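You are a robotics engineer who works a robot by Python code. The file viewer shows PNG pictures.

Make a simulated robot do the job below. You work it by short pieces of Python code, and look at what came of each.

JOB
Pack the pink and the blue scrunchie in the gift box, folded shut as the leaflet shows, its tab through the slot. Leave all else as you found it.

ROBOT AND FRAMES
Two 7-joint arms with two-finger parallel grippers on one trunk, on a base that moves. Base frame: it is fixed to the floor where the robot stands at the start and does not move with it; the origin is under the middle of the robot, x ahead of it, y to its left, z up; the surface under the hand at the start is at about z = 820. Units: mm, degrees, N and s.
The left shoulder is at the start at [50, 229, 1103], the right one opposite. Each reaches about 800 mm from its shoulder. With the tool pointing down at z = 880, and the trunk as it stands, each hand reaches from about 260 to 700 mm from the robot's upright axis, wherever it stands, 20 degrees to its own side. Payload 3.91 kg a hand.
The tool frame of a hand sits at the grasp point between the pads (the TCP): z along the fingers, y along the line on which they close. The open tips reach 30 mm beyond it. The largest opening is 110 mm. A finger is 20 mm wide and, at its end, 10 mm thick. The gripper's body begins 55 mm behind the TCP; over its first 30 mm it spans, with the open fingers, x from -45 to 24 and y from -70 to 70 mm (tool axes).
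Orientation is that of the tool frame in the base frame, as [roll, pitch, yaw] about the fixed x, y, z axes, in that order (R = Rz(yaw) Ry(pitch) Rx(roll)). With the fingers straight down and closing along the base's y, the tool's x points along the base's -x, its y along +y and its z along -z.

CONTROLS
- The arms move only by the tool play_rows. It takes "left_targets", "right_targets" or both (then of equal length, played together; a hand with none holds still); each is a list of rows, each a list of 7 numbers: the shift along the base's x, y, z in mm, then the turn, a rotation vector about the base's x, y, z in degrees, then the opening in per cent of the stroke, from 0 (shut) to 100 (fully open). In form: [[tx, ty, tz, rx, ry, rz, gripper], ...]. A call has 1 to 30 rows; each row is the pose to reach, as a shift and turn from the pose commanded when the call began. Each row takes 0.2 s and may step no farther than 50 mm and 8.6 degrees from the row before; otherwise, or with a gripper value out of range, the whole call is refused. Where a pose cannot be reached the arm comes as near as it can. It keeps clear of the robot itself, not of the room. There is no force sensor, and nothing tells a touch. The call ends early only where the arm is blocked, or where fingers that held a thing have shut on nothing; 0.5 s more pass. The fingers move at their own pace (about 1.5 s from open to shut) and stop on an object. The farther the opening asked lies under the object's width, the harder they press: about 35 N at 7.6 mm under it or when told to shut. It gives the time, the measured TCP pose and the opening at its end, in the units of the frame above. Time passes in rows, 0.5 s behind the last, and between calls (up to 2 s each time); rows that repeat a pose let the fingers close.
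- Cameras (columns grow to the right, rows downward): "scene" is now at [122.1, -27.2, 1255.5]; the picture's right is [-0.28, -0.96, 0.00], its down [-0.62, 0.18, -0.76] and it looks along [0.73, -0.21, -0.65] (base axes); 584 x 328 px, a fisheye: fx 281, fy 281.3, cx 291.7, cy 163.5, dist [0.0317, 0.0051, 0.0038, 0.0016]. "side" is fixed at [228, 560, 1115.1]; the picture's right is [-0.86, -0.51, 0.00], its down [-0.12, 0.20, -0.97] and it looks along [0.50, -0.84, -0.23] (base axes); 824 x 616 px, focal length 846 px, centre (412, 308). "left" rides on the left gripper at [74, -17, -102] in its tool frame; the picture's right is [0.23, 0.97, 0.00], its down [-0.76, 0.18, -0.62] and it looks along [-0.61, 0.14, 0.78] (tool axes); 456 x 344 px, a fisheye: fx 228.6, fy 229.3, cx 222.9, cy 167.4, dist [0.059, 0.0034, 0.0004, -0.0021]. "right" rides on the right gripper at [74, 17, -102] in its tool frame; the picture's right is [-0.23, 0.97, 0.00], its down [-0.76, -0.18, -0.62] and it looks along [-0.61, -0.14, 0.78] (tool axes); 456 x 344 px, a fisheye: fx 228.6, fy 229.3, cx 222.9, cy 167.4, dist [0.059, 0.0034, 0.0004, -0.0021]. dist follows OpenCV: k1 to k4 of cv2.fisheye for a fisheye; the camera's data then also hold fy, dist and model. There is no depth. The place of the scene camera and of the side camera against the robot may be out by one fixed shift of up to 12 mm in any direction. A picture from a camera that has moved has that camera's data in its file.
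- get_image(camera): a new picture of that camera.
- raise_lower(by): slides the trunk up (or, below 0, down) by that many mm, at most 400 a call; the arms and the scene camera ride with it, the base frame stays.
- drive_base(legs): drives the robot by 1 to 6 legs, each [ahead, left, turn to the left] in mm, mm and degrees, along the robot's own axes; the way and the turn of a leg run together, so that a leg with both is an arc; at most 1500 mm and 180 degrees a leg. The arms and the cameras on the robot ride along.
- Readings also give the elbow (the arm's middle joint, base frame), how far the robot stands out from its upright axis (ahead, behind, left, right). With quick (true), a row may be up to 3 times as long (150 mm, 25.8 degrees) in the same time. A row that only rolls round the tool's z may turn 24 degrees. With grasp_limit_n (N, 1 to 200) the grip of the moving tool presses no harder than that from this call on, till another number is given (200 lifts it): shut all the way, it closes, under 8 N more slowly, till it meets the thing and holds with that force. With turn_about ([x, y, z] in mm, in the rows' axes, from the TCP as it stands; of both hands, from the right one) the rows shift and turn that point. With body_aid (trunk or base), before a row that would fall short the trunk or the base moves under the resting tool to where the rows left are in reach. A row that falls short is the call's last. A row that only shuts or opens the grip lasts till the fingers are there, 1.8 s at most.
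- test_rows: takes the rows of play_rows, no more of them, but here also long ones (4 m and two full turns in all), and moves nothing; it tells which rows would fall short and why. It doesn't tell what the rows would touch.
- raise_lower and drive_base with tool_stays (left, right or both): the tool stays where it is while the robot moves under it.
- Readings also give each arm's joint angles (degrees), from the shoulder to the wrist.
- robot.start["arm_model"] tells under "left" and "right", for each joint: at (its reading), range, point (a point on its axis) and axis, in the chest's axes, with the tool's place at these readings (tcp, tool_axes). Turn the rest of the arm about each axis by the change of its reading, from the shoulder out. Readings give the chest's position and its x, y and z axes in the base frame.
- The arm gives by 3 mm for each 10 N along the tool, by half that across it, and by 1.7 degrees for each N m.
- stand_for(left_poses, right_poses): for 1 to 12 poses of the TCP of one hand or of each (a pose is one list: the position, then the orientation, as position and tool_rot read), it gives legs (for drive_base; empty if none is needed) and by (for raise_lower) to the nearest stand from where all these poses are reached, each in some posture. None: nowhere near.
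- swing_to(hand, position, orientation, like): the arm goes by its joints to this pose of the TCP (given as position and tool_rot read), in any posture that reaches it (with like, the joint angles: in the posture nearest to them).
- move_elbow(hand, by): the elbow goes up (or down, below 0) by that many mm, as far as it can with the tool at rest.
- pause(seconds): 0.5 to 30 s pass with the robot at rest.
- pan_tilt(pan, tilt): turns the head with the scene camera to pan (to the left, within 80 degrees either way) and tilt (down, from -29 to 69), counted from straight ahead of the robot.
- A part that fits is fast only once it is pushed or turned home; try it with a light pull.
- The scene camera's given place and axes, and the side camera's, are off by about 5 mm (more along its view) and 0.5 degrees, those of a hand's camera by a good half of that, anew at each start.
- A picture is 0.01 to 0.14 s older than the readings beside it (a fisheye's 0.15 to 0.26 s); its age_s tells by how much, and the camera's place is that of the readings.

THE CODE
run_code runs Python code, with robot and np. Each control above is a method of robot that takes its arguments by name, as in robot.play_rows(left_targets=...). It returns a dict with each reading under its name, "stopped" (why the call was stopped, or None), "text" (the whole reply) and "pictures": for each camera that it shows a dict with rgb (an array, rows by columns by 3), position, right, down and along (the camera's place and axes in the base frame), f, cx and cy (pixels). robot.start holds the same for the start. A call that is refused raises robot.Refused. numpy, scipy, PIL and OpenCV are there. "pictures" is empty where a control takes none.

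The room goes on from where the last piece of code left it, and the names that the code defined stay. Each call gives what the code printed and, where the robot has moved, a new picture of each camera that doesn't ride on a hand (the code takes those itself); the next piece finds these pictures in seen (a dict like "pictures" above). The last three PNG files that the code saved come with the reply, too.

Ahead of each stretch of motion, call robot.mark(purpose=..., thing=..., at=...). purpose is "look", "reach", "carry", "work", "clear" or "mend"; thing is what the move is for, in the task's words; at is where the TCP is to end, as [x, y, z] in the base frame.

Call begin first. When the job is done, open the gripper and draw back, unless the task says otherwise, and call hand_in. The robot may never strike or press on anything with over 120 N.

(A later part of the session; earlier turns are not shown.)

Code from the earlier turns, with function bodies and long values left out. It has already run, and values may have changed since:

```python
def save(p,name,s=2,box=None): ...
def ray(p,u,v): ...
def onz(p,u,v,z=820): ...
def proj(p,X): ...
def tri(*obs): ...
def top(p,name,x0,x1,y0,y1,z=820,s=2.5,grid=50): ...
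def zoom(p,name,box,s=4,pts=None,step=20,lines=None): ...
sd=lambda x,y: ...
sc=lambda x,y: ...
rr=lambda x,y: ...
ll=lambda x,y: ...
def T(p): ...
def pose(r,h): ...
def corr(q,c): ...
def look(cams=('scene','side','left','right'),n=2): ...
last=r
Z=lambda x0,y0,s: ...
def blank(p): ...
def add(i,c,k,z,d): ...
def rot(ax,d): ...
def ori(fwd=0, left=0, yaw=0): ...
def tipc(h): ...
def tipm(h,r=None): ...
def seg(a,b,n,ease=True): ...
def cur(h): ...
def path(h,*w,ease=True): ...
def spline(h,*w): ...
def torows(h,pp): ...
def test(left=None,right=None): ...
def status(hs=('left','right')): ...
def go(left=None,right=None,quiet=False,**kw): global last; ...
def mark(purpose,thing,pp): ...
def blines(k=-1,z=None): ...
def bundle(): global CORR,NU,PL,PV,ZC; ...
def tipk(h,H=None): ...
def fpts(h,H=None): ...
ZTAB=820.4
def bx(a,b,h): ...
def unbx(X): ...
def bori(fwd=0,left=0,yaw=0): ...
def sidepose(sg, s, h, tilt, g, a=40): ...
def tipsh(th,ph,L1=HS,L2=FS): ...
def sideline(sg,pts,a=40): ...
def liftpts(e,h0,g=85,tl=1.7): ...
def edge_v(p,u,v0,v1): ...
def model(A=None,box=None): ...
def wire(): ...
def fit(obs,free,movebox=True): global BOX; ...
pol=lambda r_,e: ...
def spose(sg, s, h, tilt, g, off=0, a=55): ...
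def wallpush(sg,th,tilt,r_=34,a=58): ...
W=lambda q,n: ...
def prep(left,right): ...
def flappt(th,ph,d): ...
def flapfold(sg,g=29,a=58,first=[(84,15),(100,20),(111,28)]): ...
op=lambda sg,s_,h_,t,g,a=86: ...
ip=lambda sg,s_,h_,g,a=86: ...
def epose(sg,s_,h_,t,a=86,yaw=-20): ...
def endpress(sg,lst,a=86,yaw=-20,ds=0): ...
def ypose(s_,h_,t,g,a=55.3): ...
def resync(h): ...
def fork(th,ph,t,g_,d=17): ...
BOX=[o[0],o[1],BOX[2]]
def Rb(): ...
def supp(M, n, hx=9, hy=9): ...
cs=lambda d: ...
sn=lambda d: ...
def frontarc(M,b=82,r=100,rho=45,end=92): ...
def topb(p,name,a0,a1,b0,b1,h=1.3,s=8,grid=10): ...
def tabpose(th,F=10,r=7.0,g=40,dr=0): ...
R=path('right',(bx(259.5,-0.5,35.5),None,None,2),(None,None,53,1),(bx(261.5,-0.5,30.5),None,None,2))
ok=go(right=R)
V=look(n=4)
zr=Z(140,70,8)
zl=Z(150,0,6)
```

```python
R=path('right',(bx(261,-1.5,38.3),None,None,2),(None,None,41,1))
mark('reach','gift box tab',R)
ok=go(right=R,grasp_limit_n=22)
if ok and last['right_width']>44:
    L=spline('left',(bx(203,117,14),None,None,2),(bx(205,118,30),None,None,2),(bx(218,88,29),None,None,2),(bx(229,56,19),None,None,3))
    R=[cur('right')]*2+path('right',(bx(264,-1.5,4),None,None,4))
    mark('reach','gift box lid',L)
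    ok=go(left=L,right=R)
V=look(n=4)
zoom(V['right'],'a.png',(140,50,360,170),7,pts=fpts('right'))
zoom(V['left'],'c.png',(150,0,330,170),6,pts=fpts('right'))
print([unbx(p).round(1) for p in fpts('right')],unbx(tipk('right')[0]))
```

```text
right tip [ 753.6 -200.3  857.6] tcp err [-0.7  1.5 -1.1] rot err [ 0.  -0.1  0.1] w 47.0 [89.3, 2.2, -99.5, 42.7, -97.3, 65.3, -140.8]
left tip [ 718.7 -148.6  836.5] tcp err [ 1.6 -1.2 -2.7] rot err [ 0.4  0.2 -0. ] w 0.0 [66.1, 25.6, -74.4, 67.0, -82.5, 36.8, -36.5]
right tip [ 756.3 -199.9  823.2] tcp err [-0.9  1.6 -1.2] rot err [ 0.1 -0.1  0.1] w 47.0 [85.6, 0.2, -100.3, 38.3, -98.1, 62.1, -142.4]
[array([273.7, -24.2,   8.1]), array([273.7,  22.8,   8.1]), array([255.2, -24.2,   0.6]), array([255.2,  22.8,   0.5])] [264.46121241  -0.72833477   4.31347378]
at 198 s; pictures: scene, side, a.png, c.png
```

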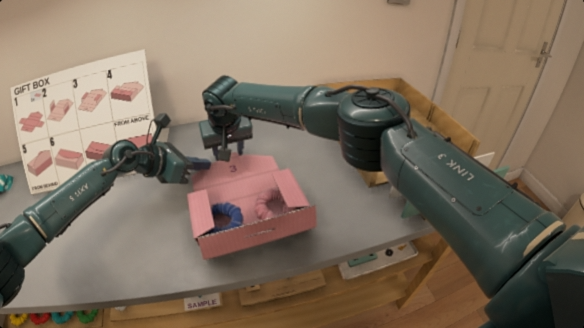

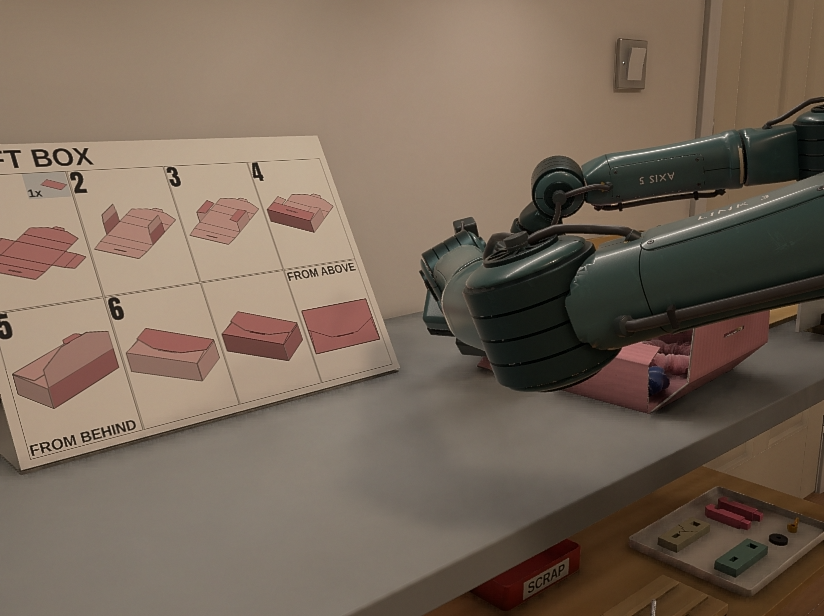

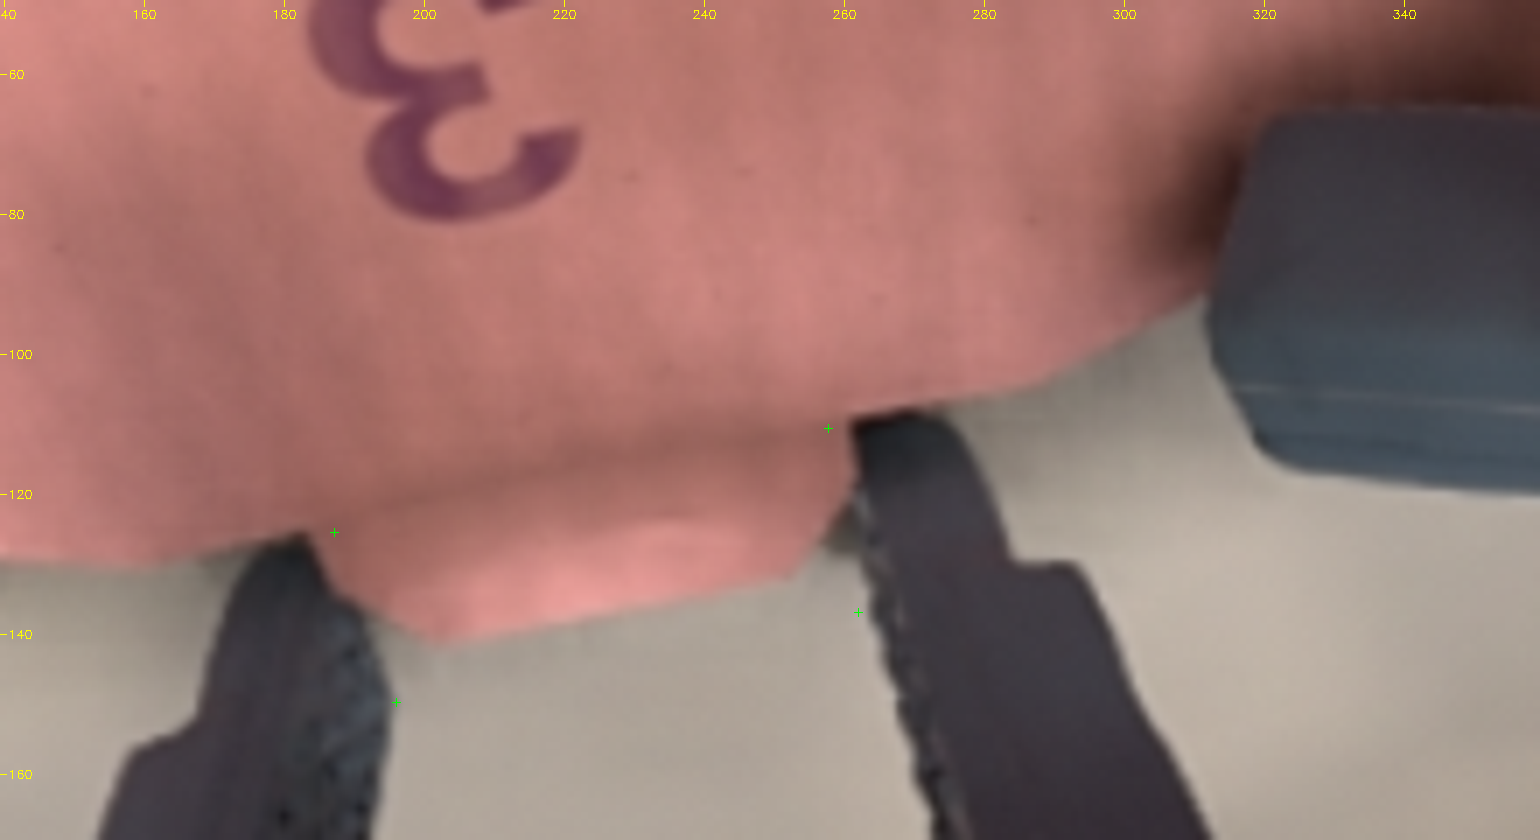

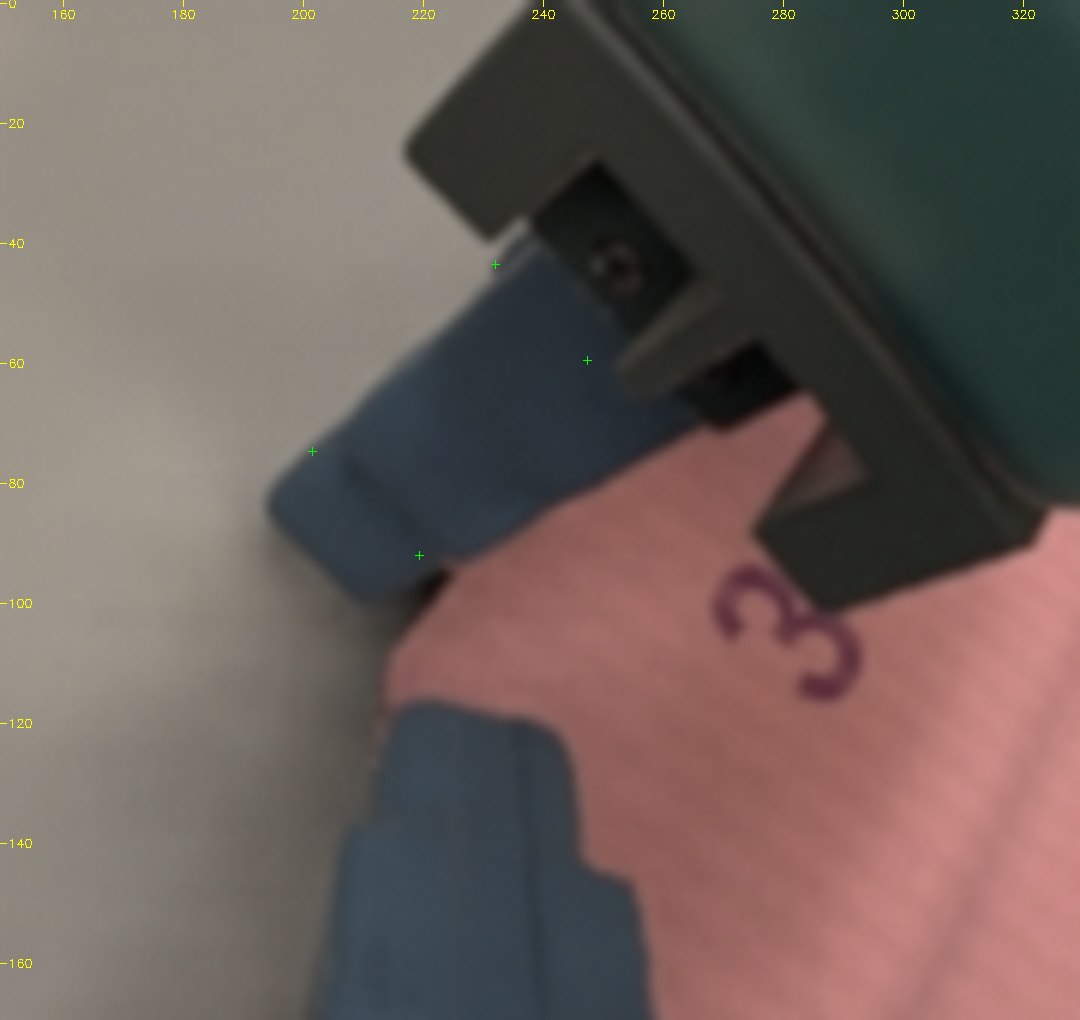

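```python
L=path('left',(bx(230.5,56,4.5),None,None,4))
mark('work','gift box tab',L)
ok=go(left=L);status()
V=look(n=4)
zoom(V['right'],'a.png',(140,50,360,170),7,pts=fpts('right'))
zoom(V['left'],'c.png',(150,0,330,170),6,pts=fpts('right'))
topb(V['right'],'b.png',230,290,-60,70,h=1,s=10)
print([unbx(p).round(1) for p in fpts('right')],unbx(tipk('right')[0]),unbx(V['right']['position']))
```

```text
left tip [ 720.7 -148.2  833.3] tcp err [ 1.9 -0.6  8.1] rot err [-0.6 -0.6 -0.1] w 0.0 [64.9, 25.0, -73.4, 65.6, -81.3, 36.0, -39.3]
left tip [ 720.7 -148.2  833.3] tcp err [ 1.9 -0.6  8.1] rot err [-0.6 -0.6 -0.1] w 0.0 [64.9, 25.0, -73.4, 65.6, -81.3, 36.0, -39.3]
right tip [ 756.4 -200.2  823.4] tcp err [-1.   1.5 -1.1] rot err [-0.3 -0.4  0. ] w 47.0 [85.6, 0.0, -100.5, 38.1, -98.4, 62.0, -142.2]
[array([271.5, -24.5,   6.9]), array([271.6,  22.5,   6.7]), array([253. , -24.5,  -0.7]), array([253.1,  22.5,  -0.9])] [262.28314844  -1.02617524   2.99941443] [143.2177872   15.47821359  98.05898621]
at 200 s; pictures: scene, side, a.png, c.png, b.png
```

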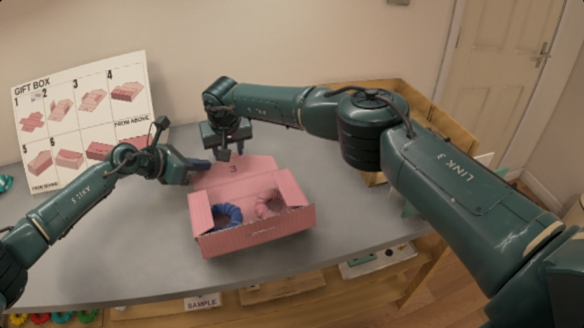

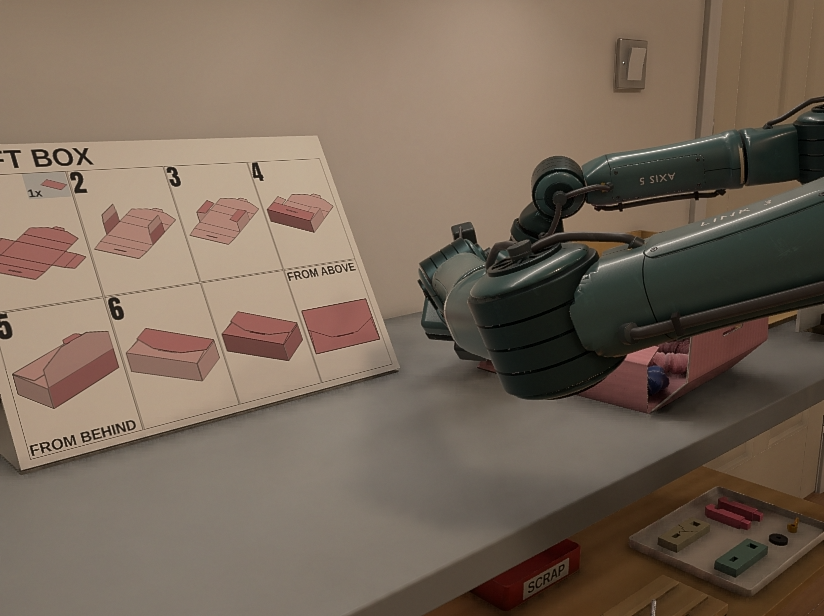

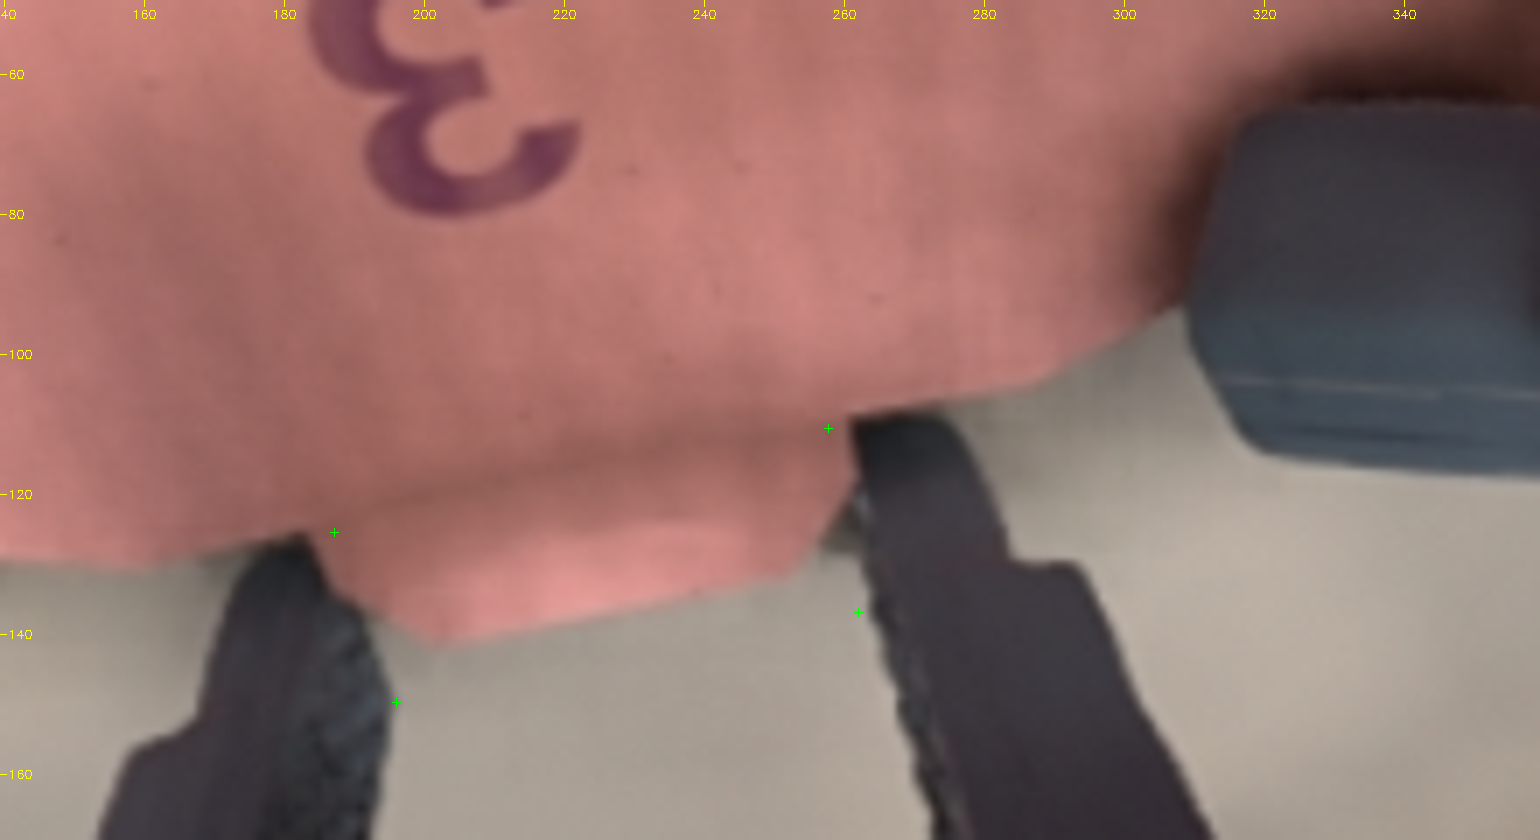

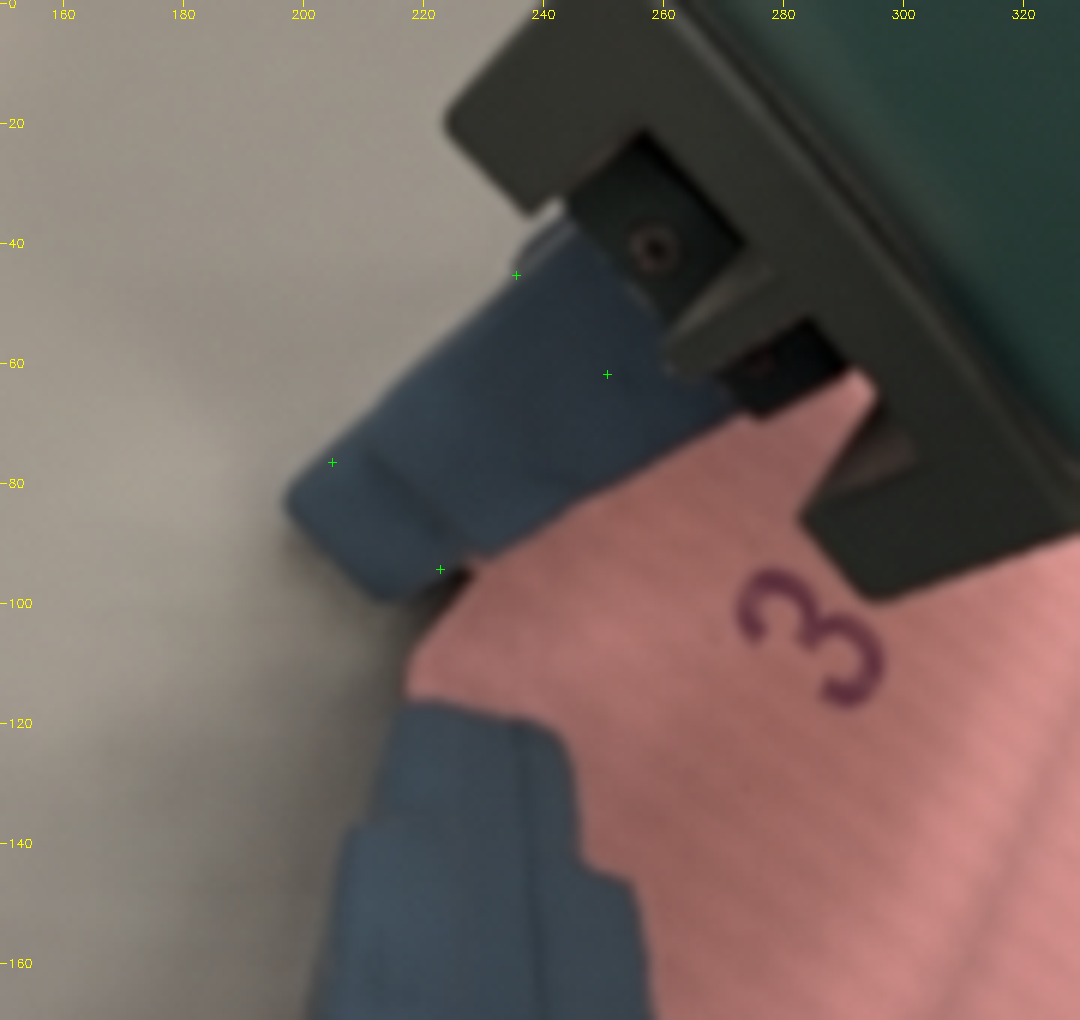

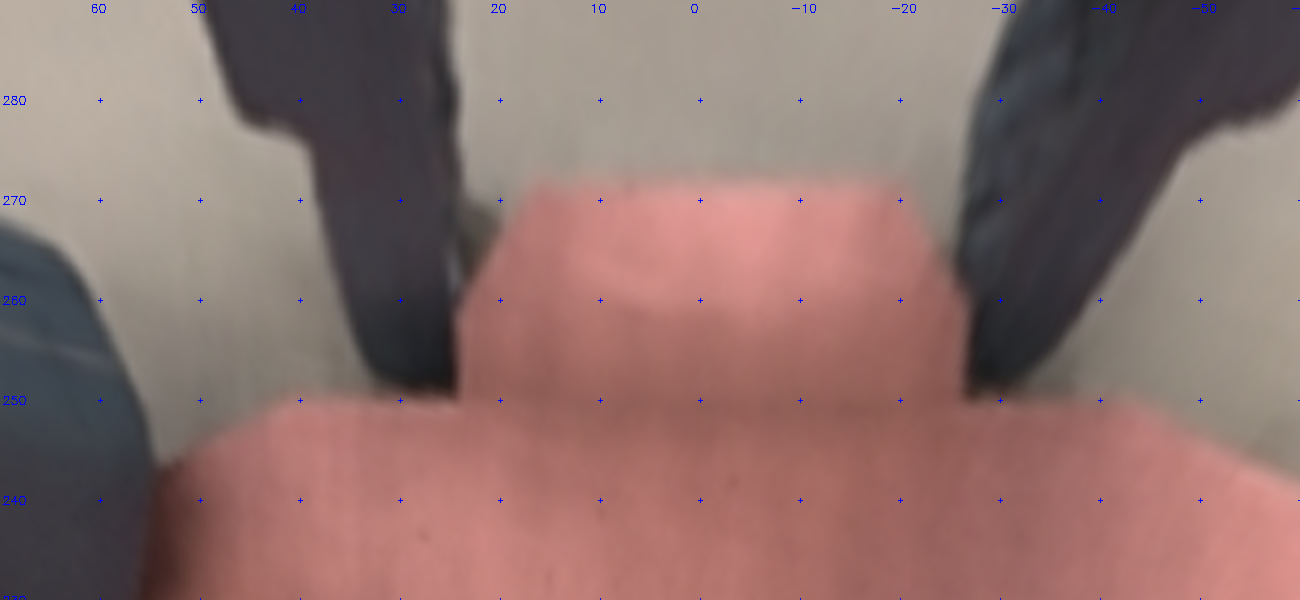

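```python
R=path('right',(bx(263.4,-1.5,6.6),bori(43,0,0),None,5))
L=path('left',(bx(230,56,6.5),None,None,5))
r=test(left=L,right=R)
if r['text'].startswith('every'):
    mark('work','gift box tab',R)
    ok=go(left=L,right=R)
    V=look(n=4)
    zoom(V['right'],'a.png',(140,50,360,170),7,pts=fpts('right'))
    zoom(V['left'],'c.png',(150,0,330,170),6,pts=fpts('right'))
    topb(V['right'],'b.png',230,310,-60,70,h=1,s=10)
    print([unbx(p).round(1) for p in fpts('right')],unbx(tipk('right')[0]),unbx(V['right']['position']))
```

```text
every row is in reach
left tip [ 718.6 -149.8  829.9] tcp err [ 0.3 -2.4  2.8] rot err [-0.3 -0.4  0. ] w 0.0 [65.0, 25.1, -73.7, 65.9, -81.7, 36.0, -38.6]
right tip [ 755.8 -201.6  826.1] tcp err [-0.8 -0.  -0.8] rot err [ 0.1  0.1 -0.1] w 46.7 [87.9, 10.9, -110.1, 66.6, -127.3, 49.0, -106.4]
[array([269.8, -24.5,  12.8]), array([269.9,  22.2,  12.9]), array([255.1, -24.5,  -0.8]), array([255.3,  22.2,  -0.7])] [262.51803113  -1.13196251   6.02369538] [117.6612997   15.11092205  53.33084822]
at 201 s; pictures: scene, side, a.png, c.png, b.png
```

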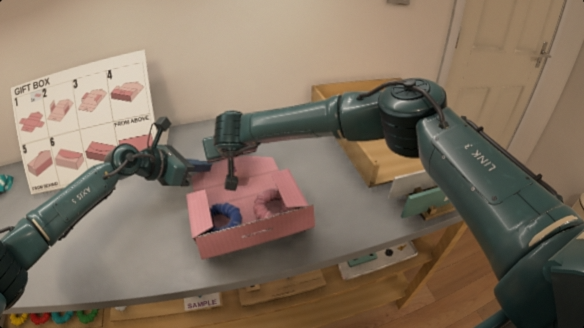

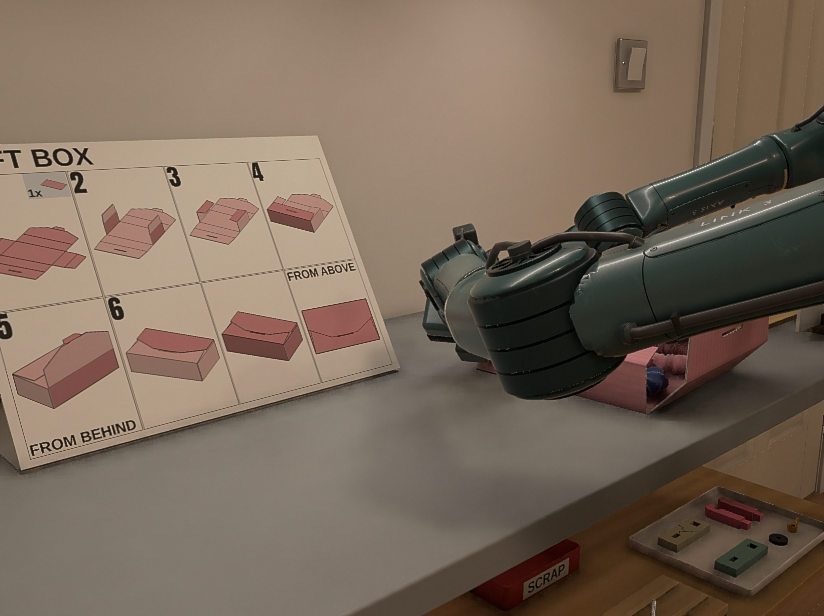

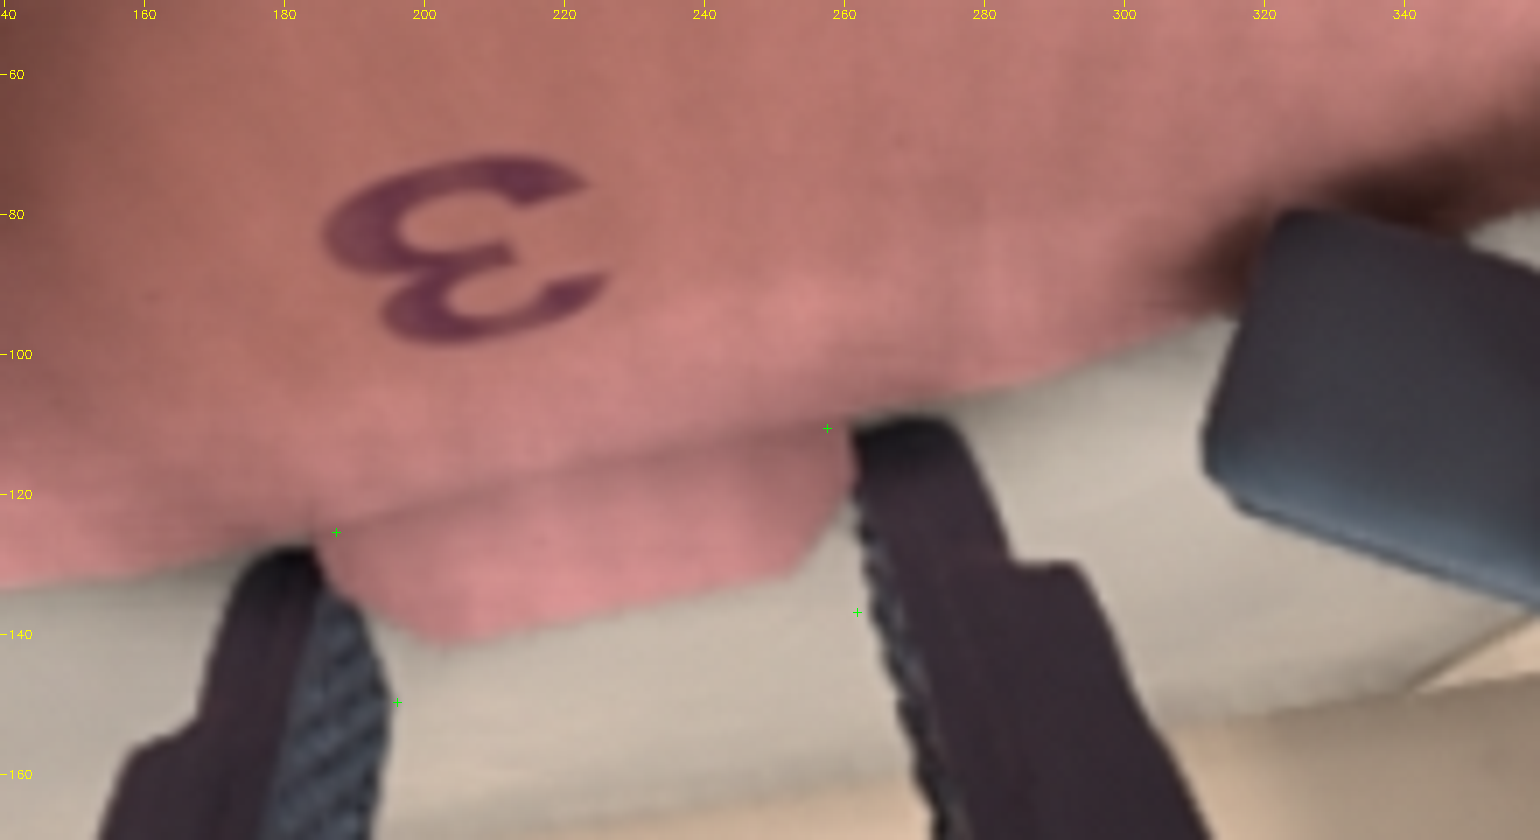

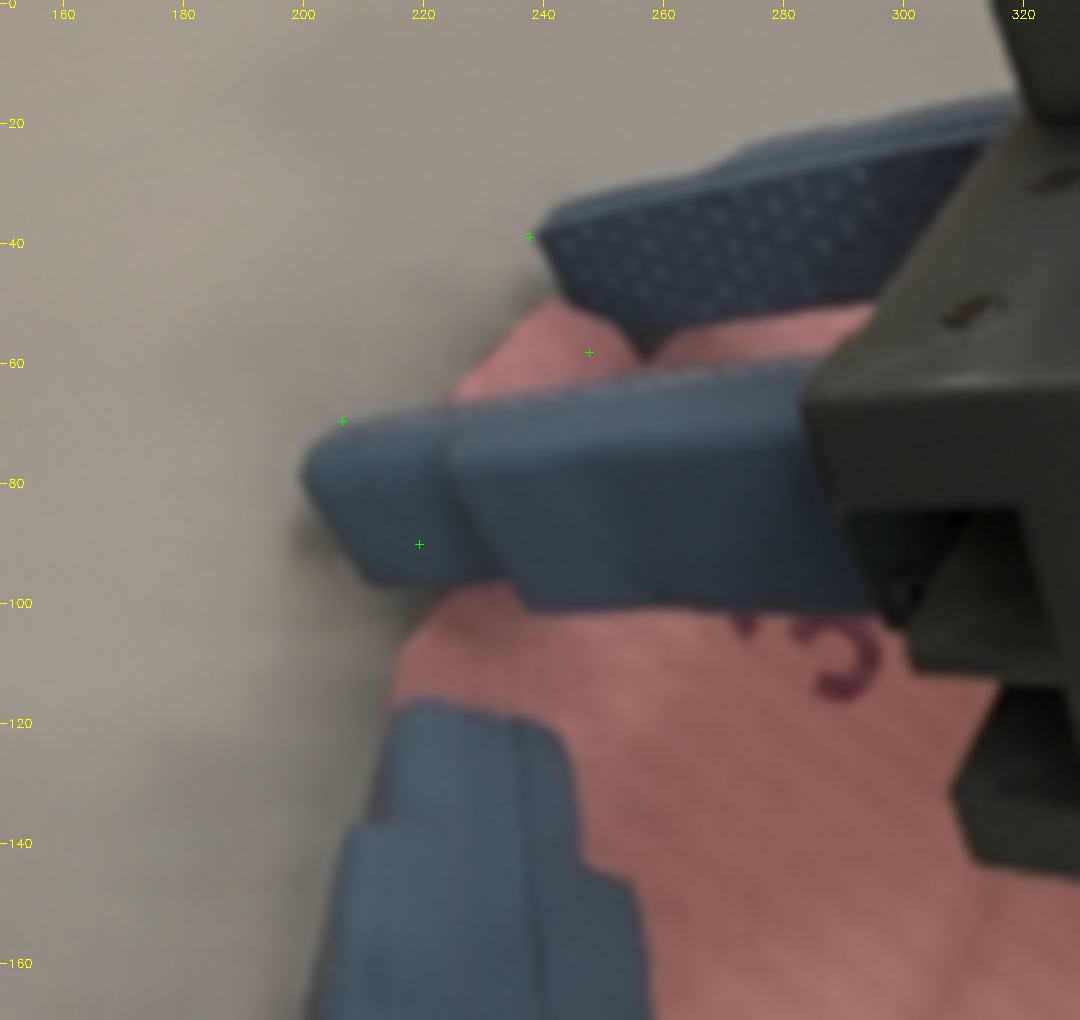

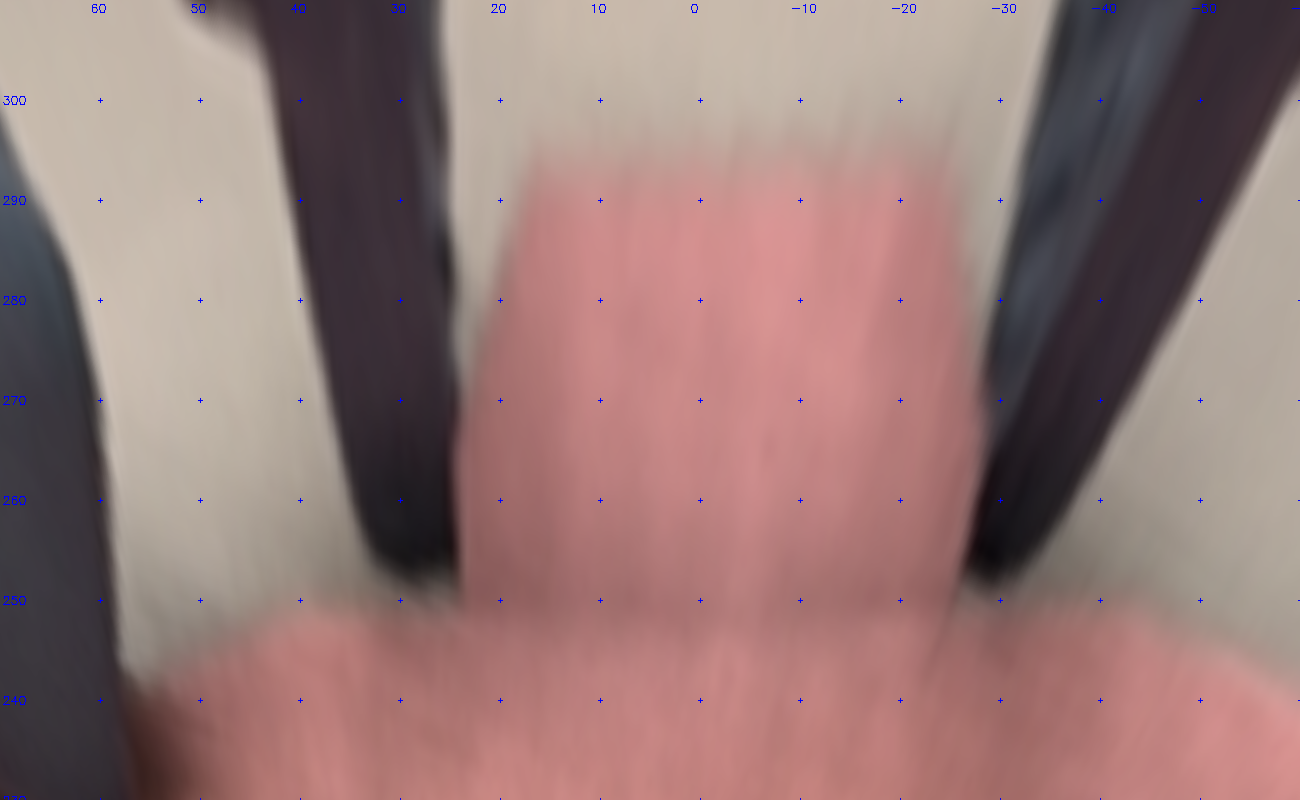

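```python
R=path('right',(None,None,55,1),(bx(270,-2.5,6),bori(20,0,0),55,4))
mark('reach','gift box tab',R)
ok=go(right=R)
V=look(n=4)
zoom(V['right'],'a.png',(140,50,360,170),7,pts=fpts('right'))
zoom(V['left'],'c.png',(150,0,330,170),6,pts=fpts('right'))
topb(V['right'],'b.png',230,290,-60,70,h=1,s=10)
print([unbx(p).round(1) for p in fpts('right')],unbx(tipk('right')[0]),unbx(V['right']['position']))
```

```text
right tip [ 762.6 -200.4  826.2] tcp err [-0.7  1.5 -0.2] rot err [ 0.2 -0.1 -0.1] w 54.8 [85.2, -4.7, -99.6, 27.3, -93.9, 63.8, -149.6]
[array([280.2, -28.4,   8.6]), array([280.4,  26.4,   8.8]), array([261.4, -28.3,   1.8]), array([261.6,  26.5,   1.9])] [270.91129715  -0.92647389   5.28115964] [155.90425633  15.10209797 105.2897862 ]
at 203 s; pictures: scene, side, a.png, c.png, b.png
```

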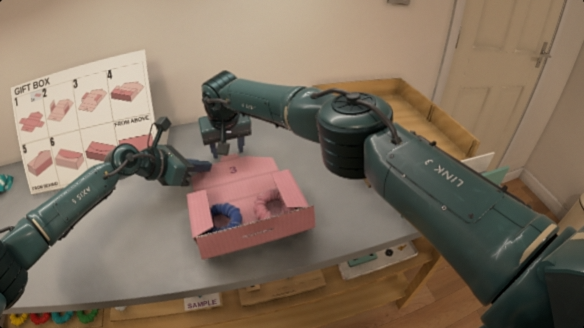

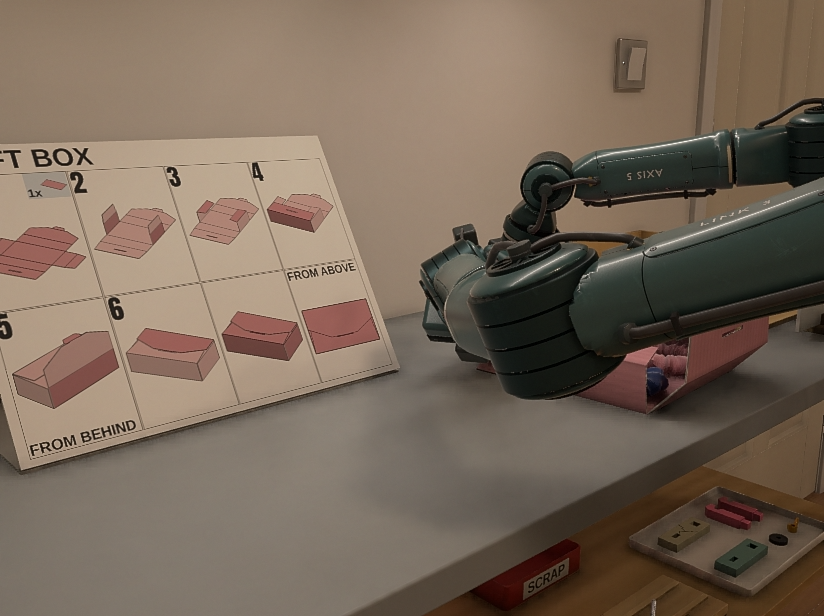

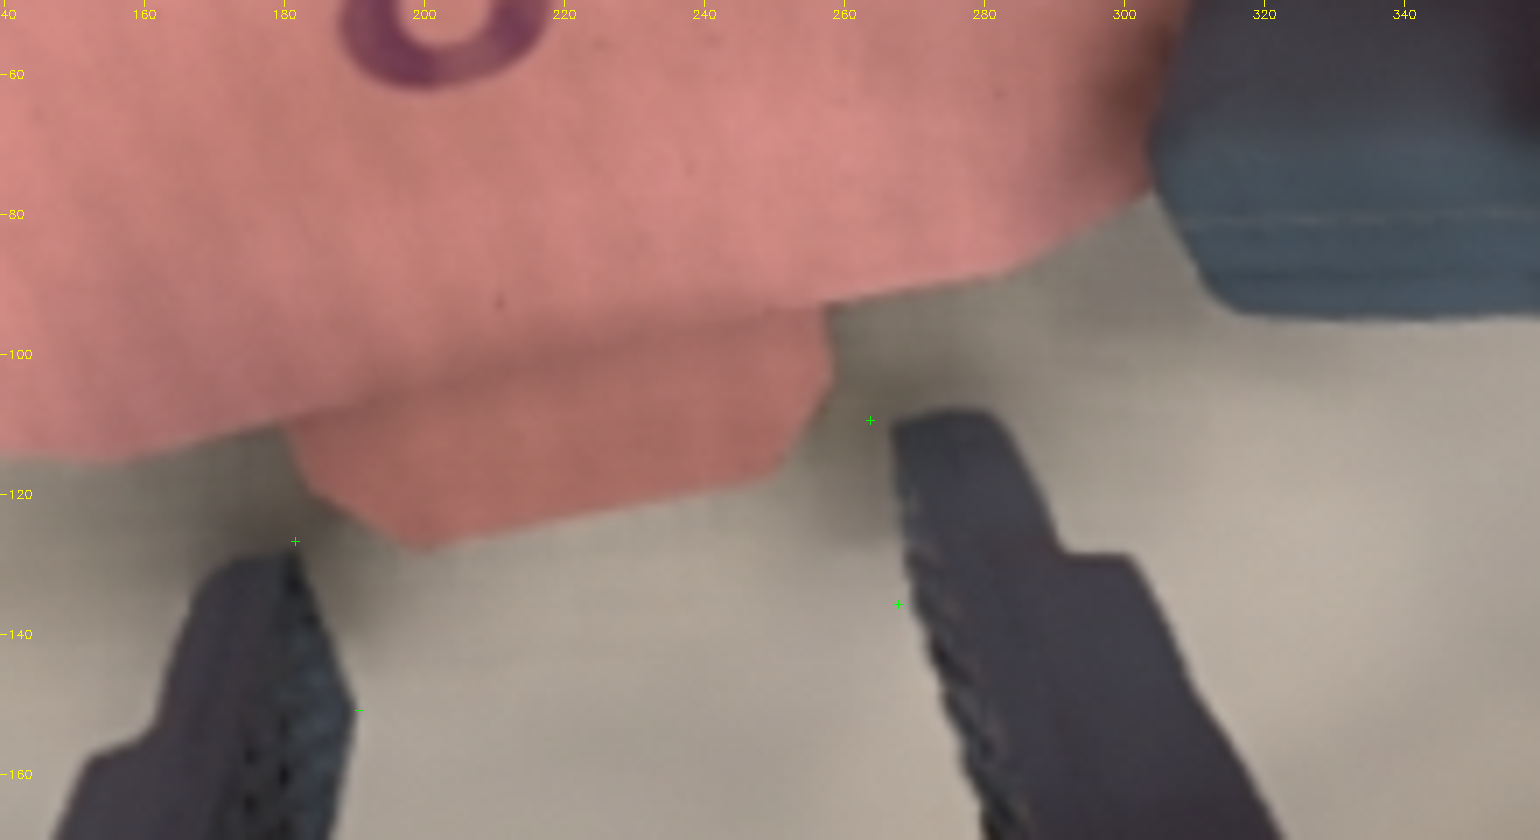

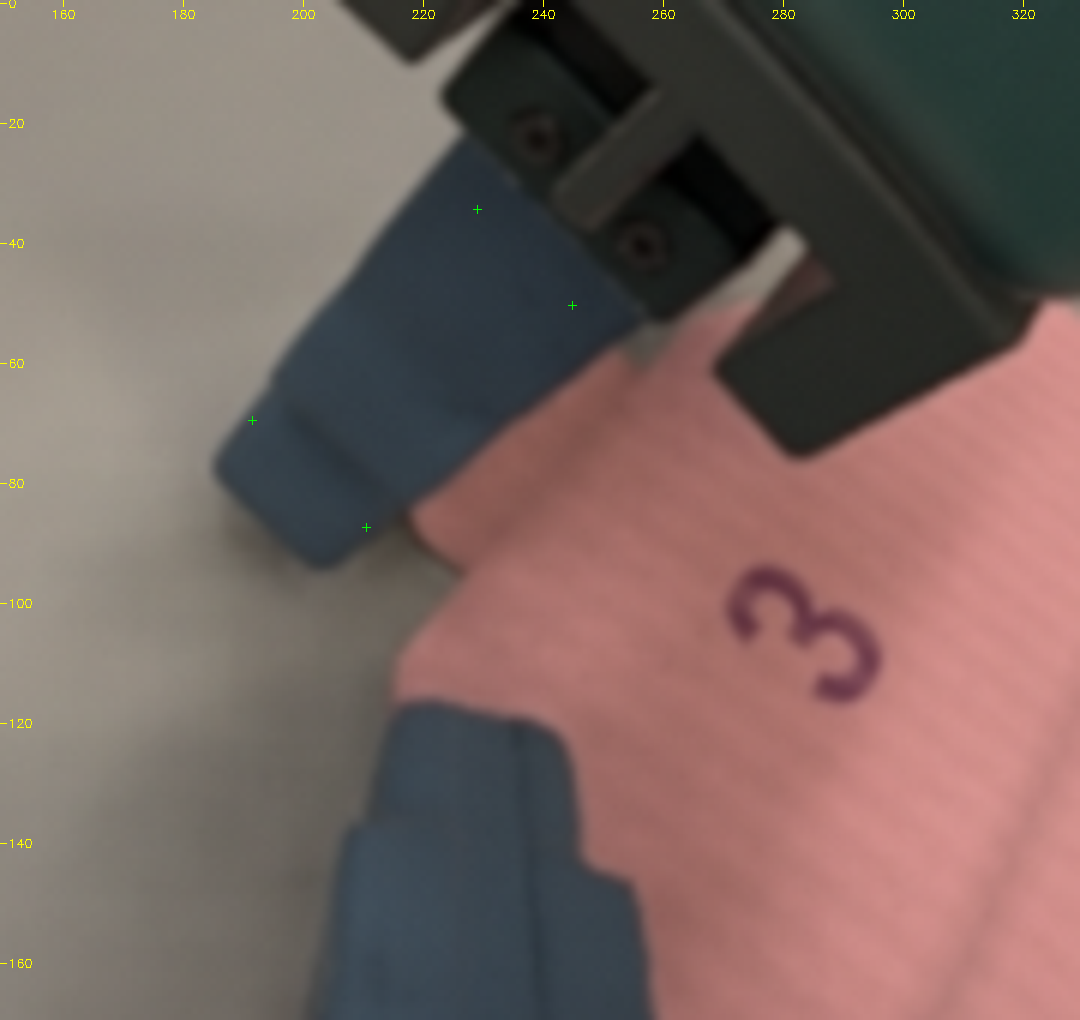

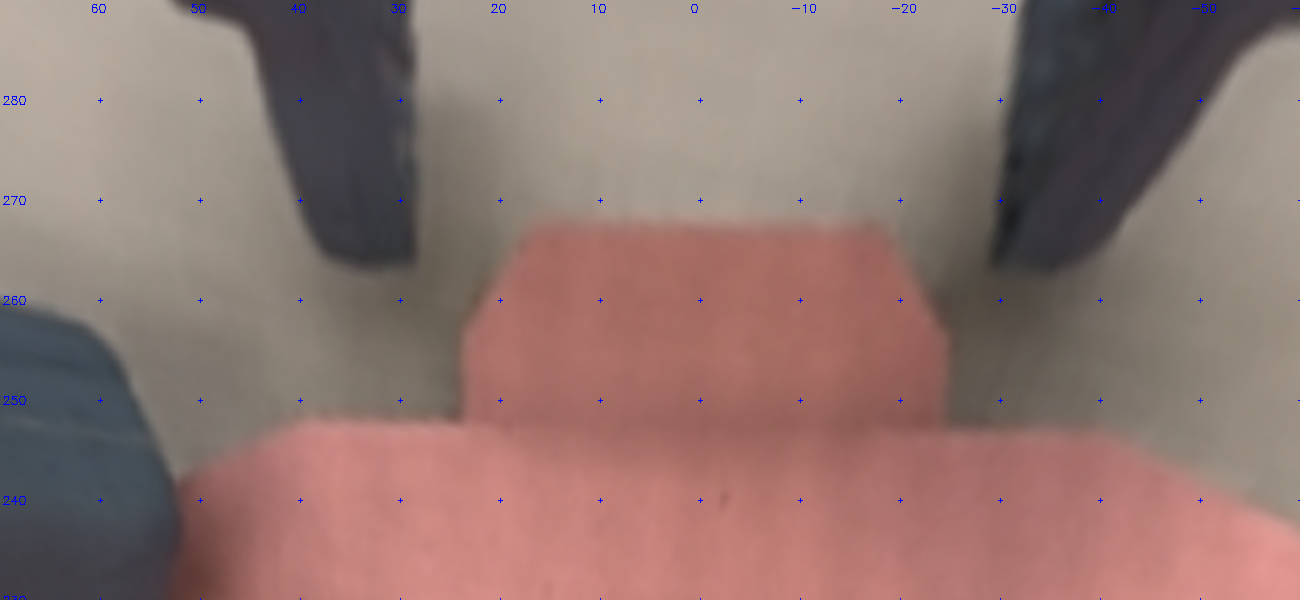

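```python
MV=rot('z',BOX[2]-10)@ori(22,0,0);GV=44
def corner(a,h,b=9.0,M=None,g=GV):
    M=MV if M is None else M
    return (bx(a,b,h)-M[:,0]*9.3-M[:,1]*(g/2+.7),M,g)
def vpose(th,comp):
    P=np.array([247.5,.9])+(18.6-comp)*np.array([cs(th),sn(th)]);C=P-2.7*np.array([-sn(22),cs(22)]);return corner(*C)
R=path('right',W(corner(269.5,2.5,22,g=54),2),W(corner(269.5,1.0),2),W(corner(268.5,-.3),1))
L=spline('left',(bx(229,54,13),None,None,1),(bx(221,43,13),None,None,2),(bx(220,42,4.5),None,None,2))
r=test(left=L,right=R)
if r['text'].startswith('every'):
    mark('reach','gift box tab',R)
    ok=go(left=L,right=R)
    V=look(n=4)
    zoom(V['left'],'c.png',(130,0,310,170),6,pts=fpts('right'))
    topb(V['right'],'b.png',230,290,-60,70,h=1,s=10)
    print([unbx(p).round(1) for p in fpts('right')],unbx(tipk('right')[0]),unbx(V['right']['position']))
```

```text
every row is in reach
left tip [ 711.6 -164.2  829.4] tcp err [ 1.9 -2.   4.3] rot err [-0.2 -0.4  0.1] w 0.0 [65.3, 24.7, -75.4, 68.2, -84.5, 34.2, -34.4]
right tip [ 766.6 -213.   824.6] tcp err [-1.   1.   0.9] rot err [ 0.1 -0.4  0. ] w 43.5 [85.5, -3.6, -102.3, 30.4, -97.1, 63.2, -136.2]
[array([278.5, -35.9,   7.9]), array([286. ,   6.9,   8. ]), array([260.3, -32.7,   0.3]), array([267.8,  10.1,   0.4])] [273.17414937 -12.91693615   4.19690564] [158.66921     23.14073234  99.45317005]
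at 204 s; pictures: scene, side, c.png, b.png
```

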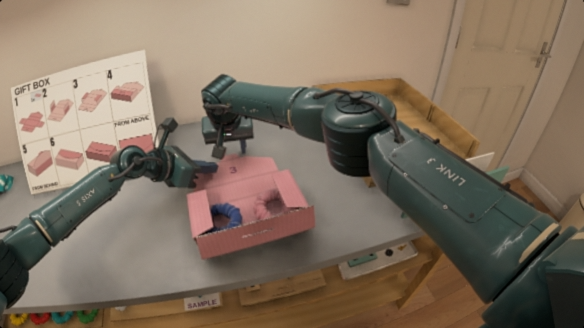

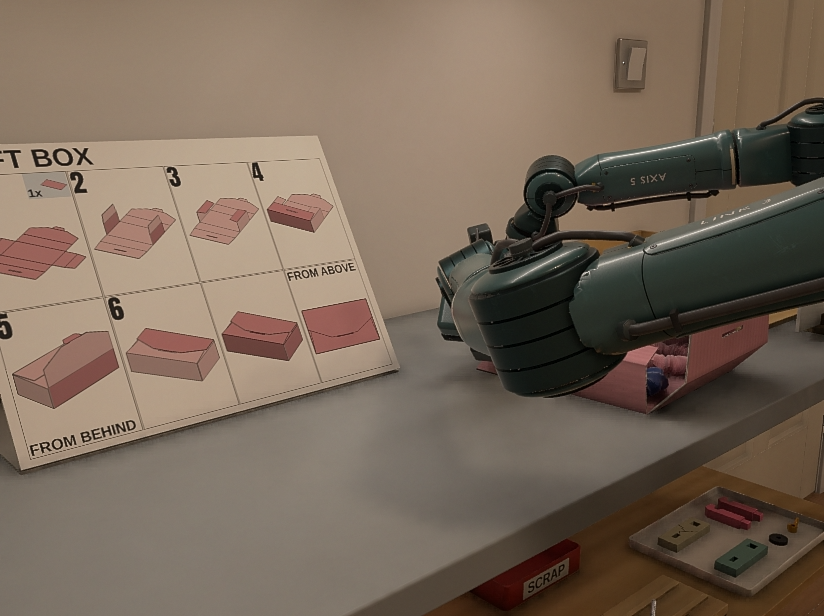

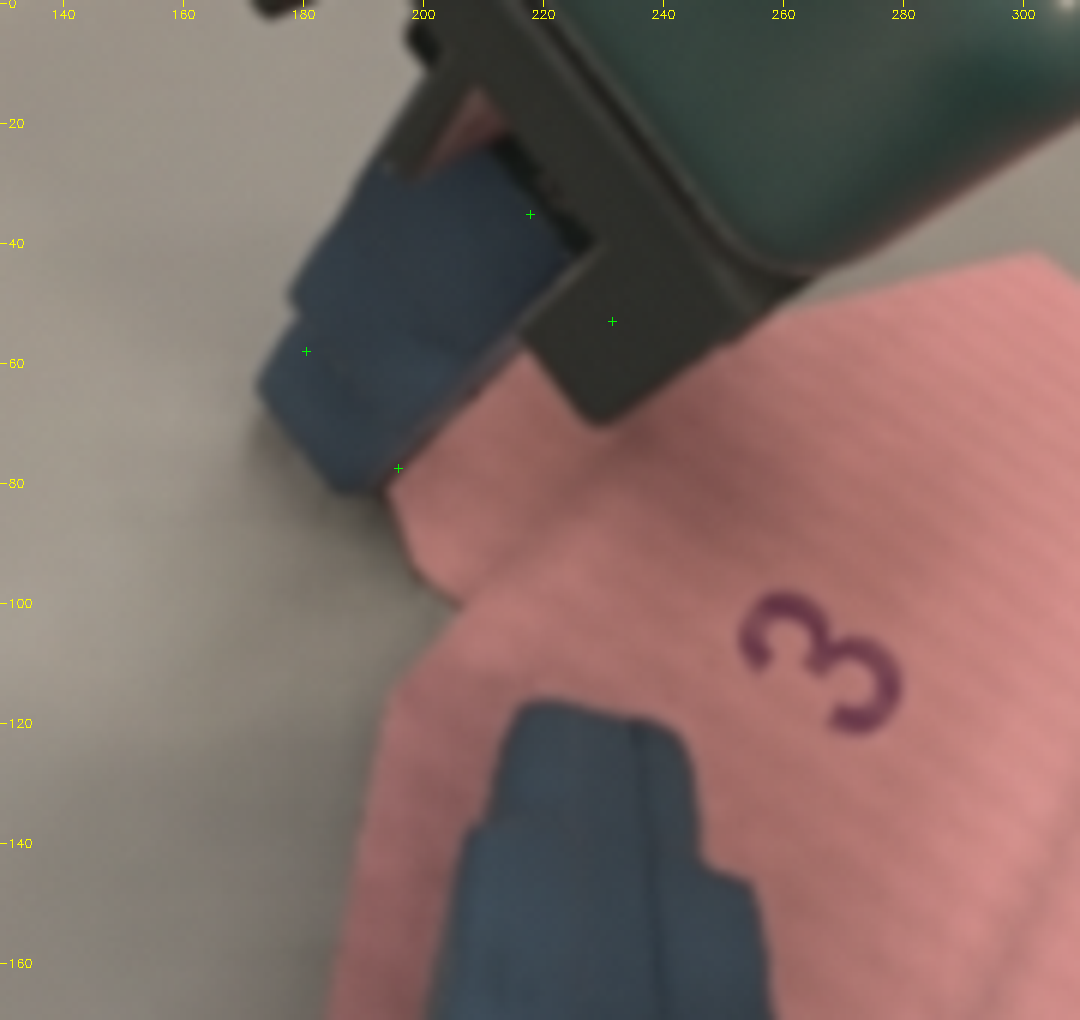

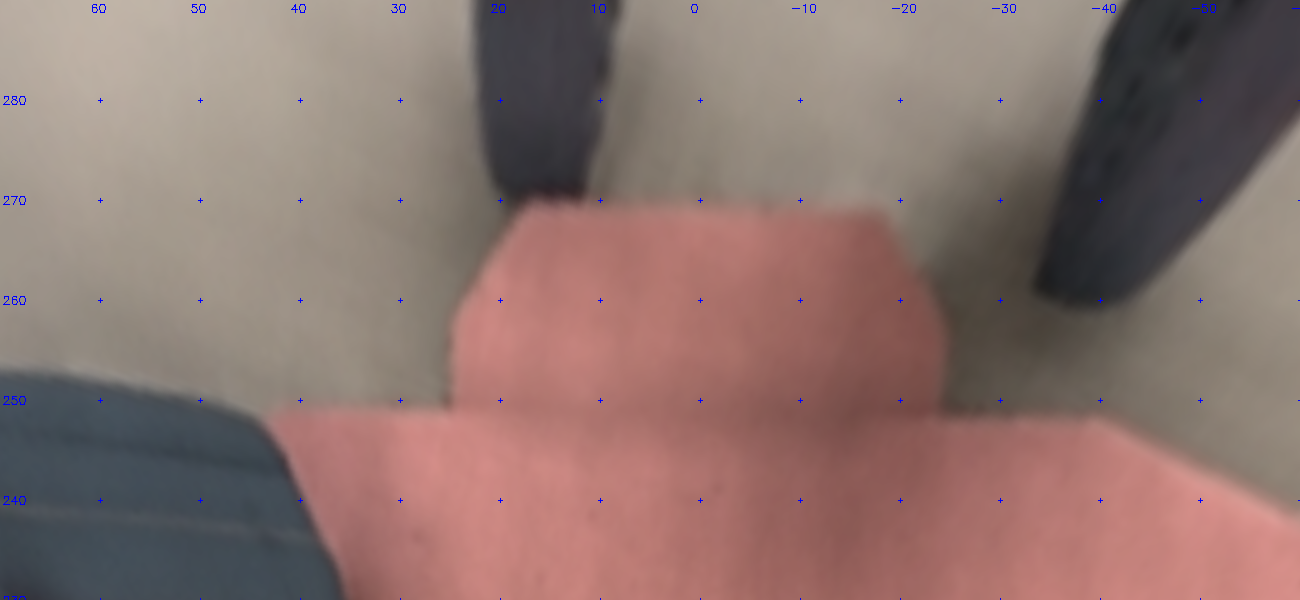

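```python
R=[vpose(5,1),vpose(5,2.5),vpose(9,2.7),vpose(20,2.9),vpose(35,3.2),vpose(52,3.6)]
mark('work','gift box tab',R)
ok=go(right=R)
V=look(n=3)
zoom(V['left'],'c.png',(130,0,310,170),6,pts=fpts('right'))
zoom(V['right'],'a.png',(140,50,360,170),7,pts=fpts('right'))
topb(V['right'],'b.png',230,290,-60,70,h=1,s=10)
```

```text
right tip [ 755.8 -214.7  833.9] tcp err [-1.   0.3 -0.2] rot err [ 0.2 -0.1  0.1] w 43.6 [87.5, 0.3, -103.0, 39.1, -98.0, 64.4, -131.3]
at 207 s; pictures: scene, side, c.png, a.png, b.png
```

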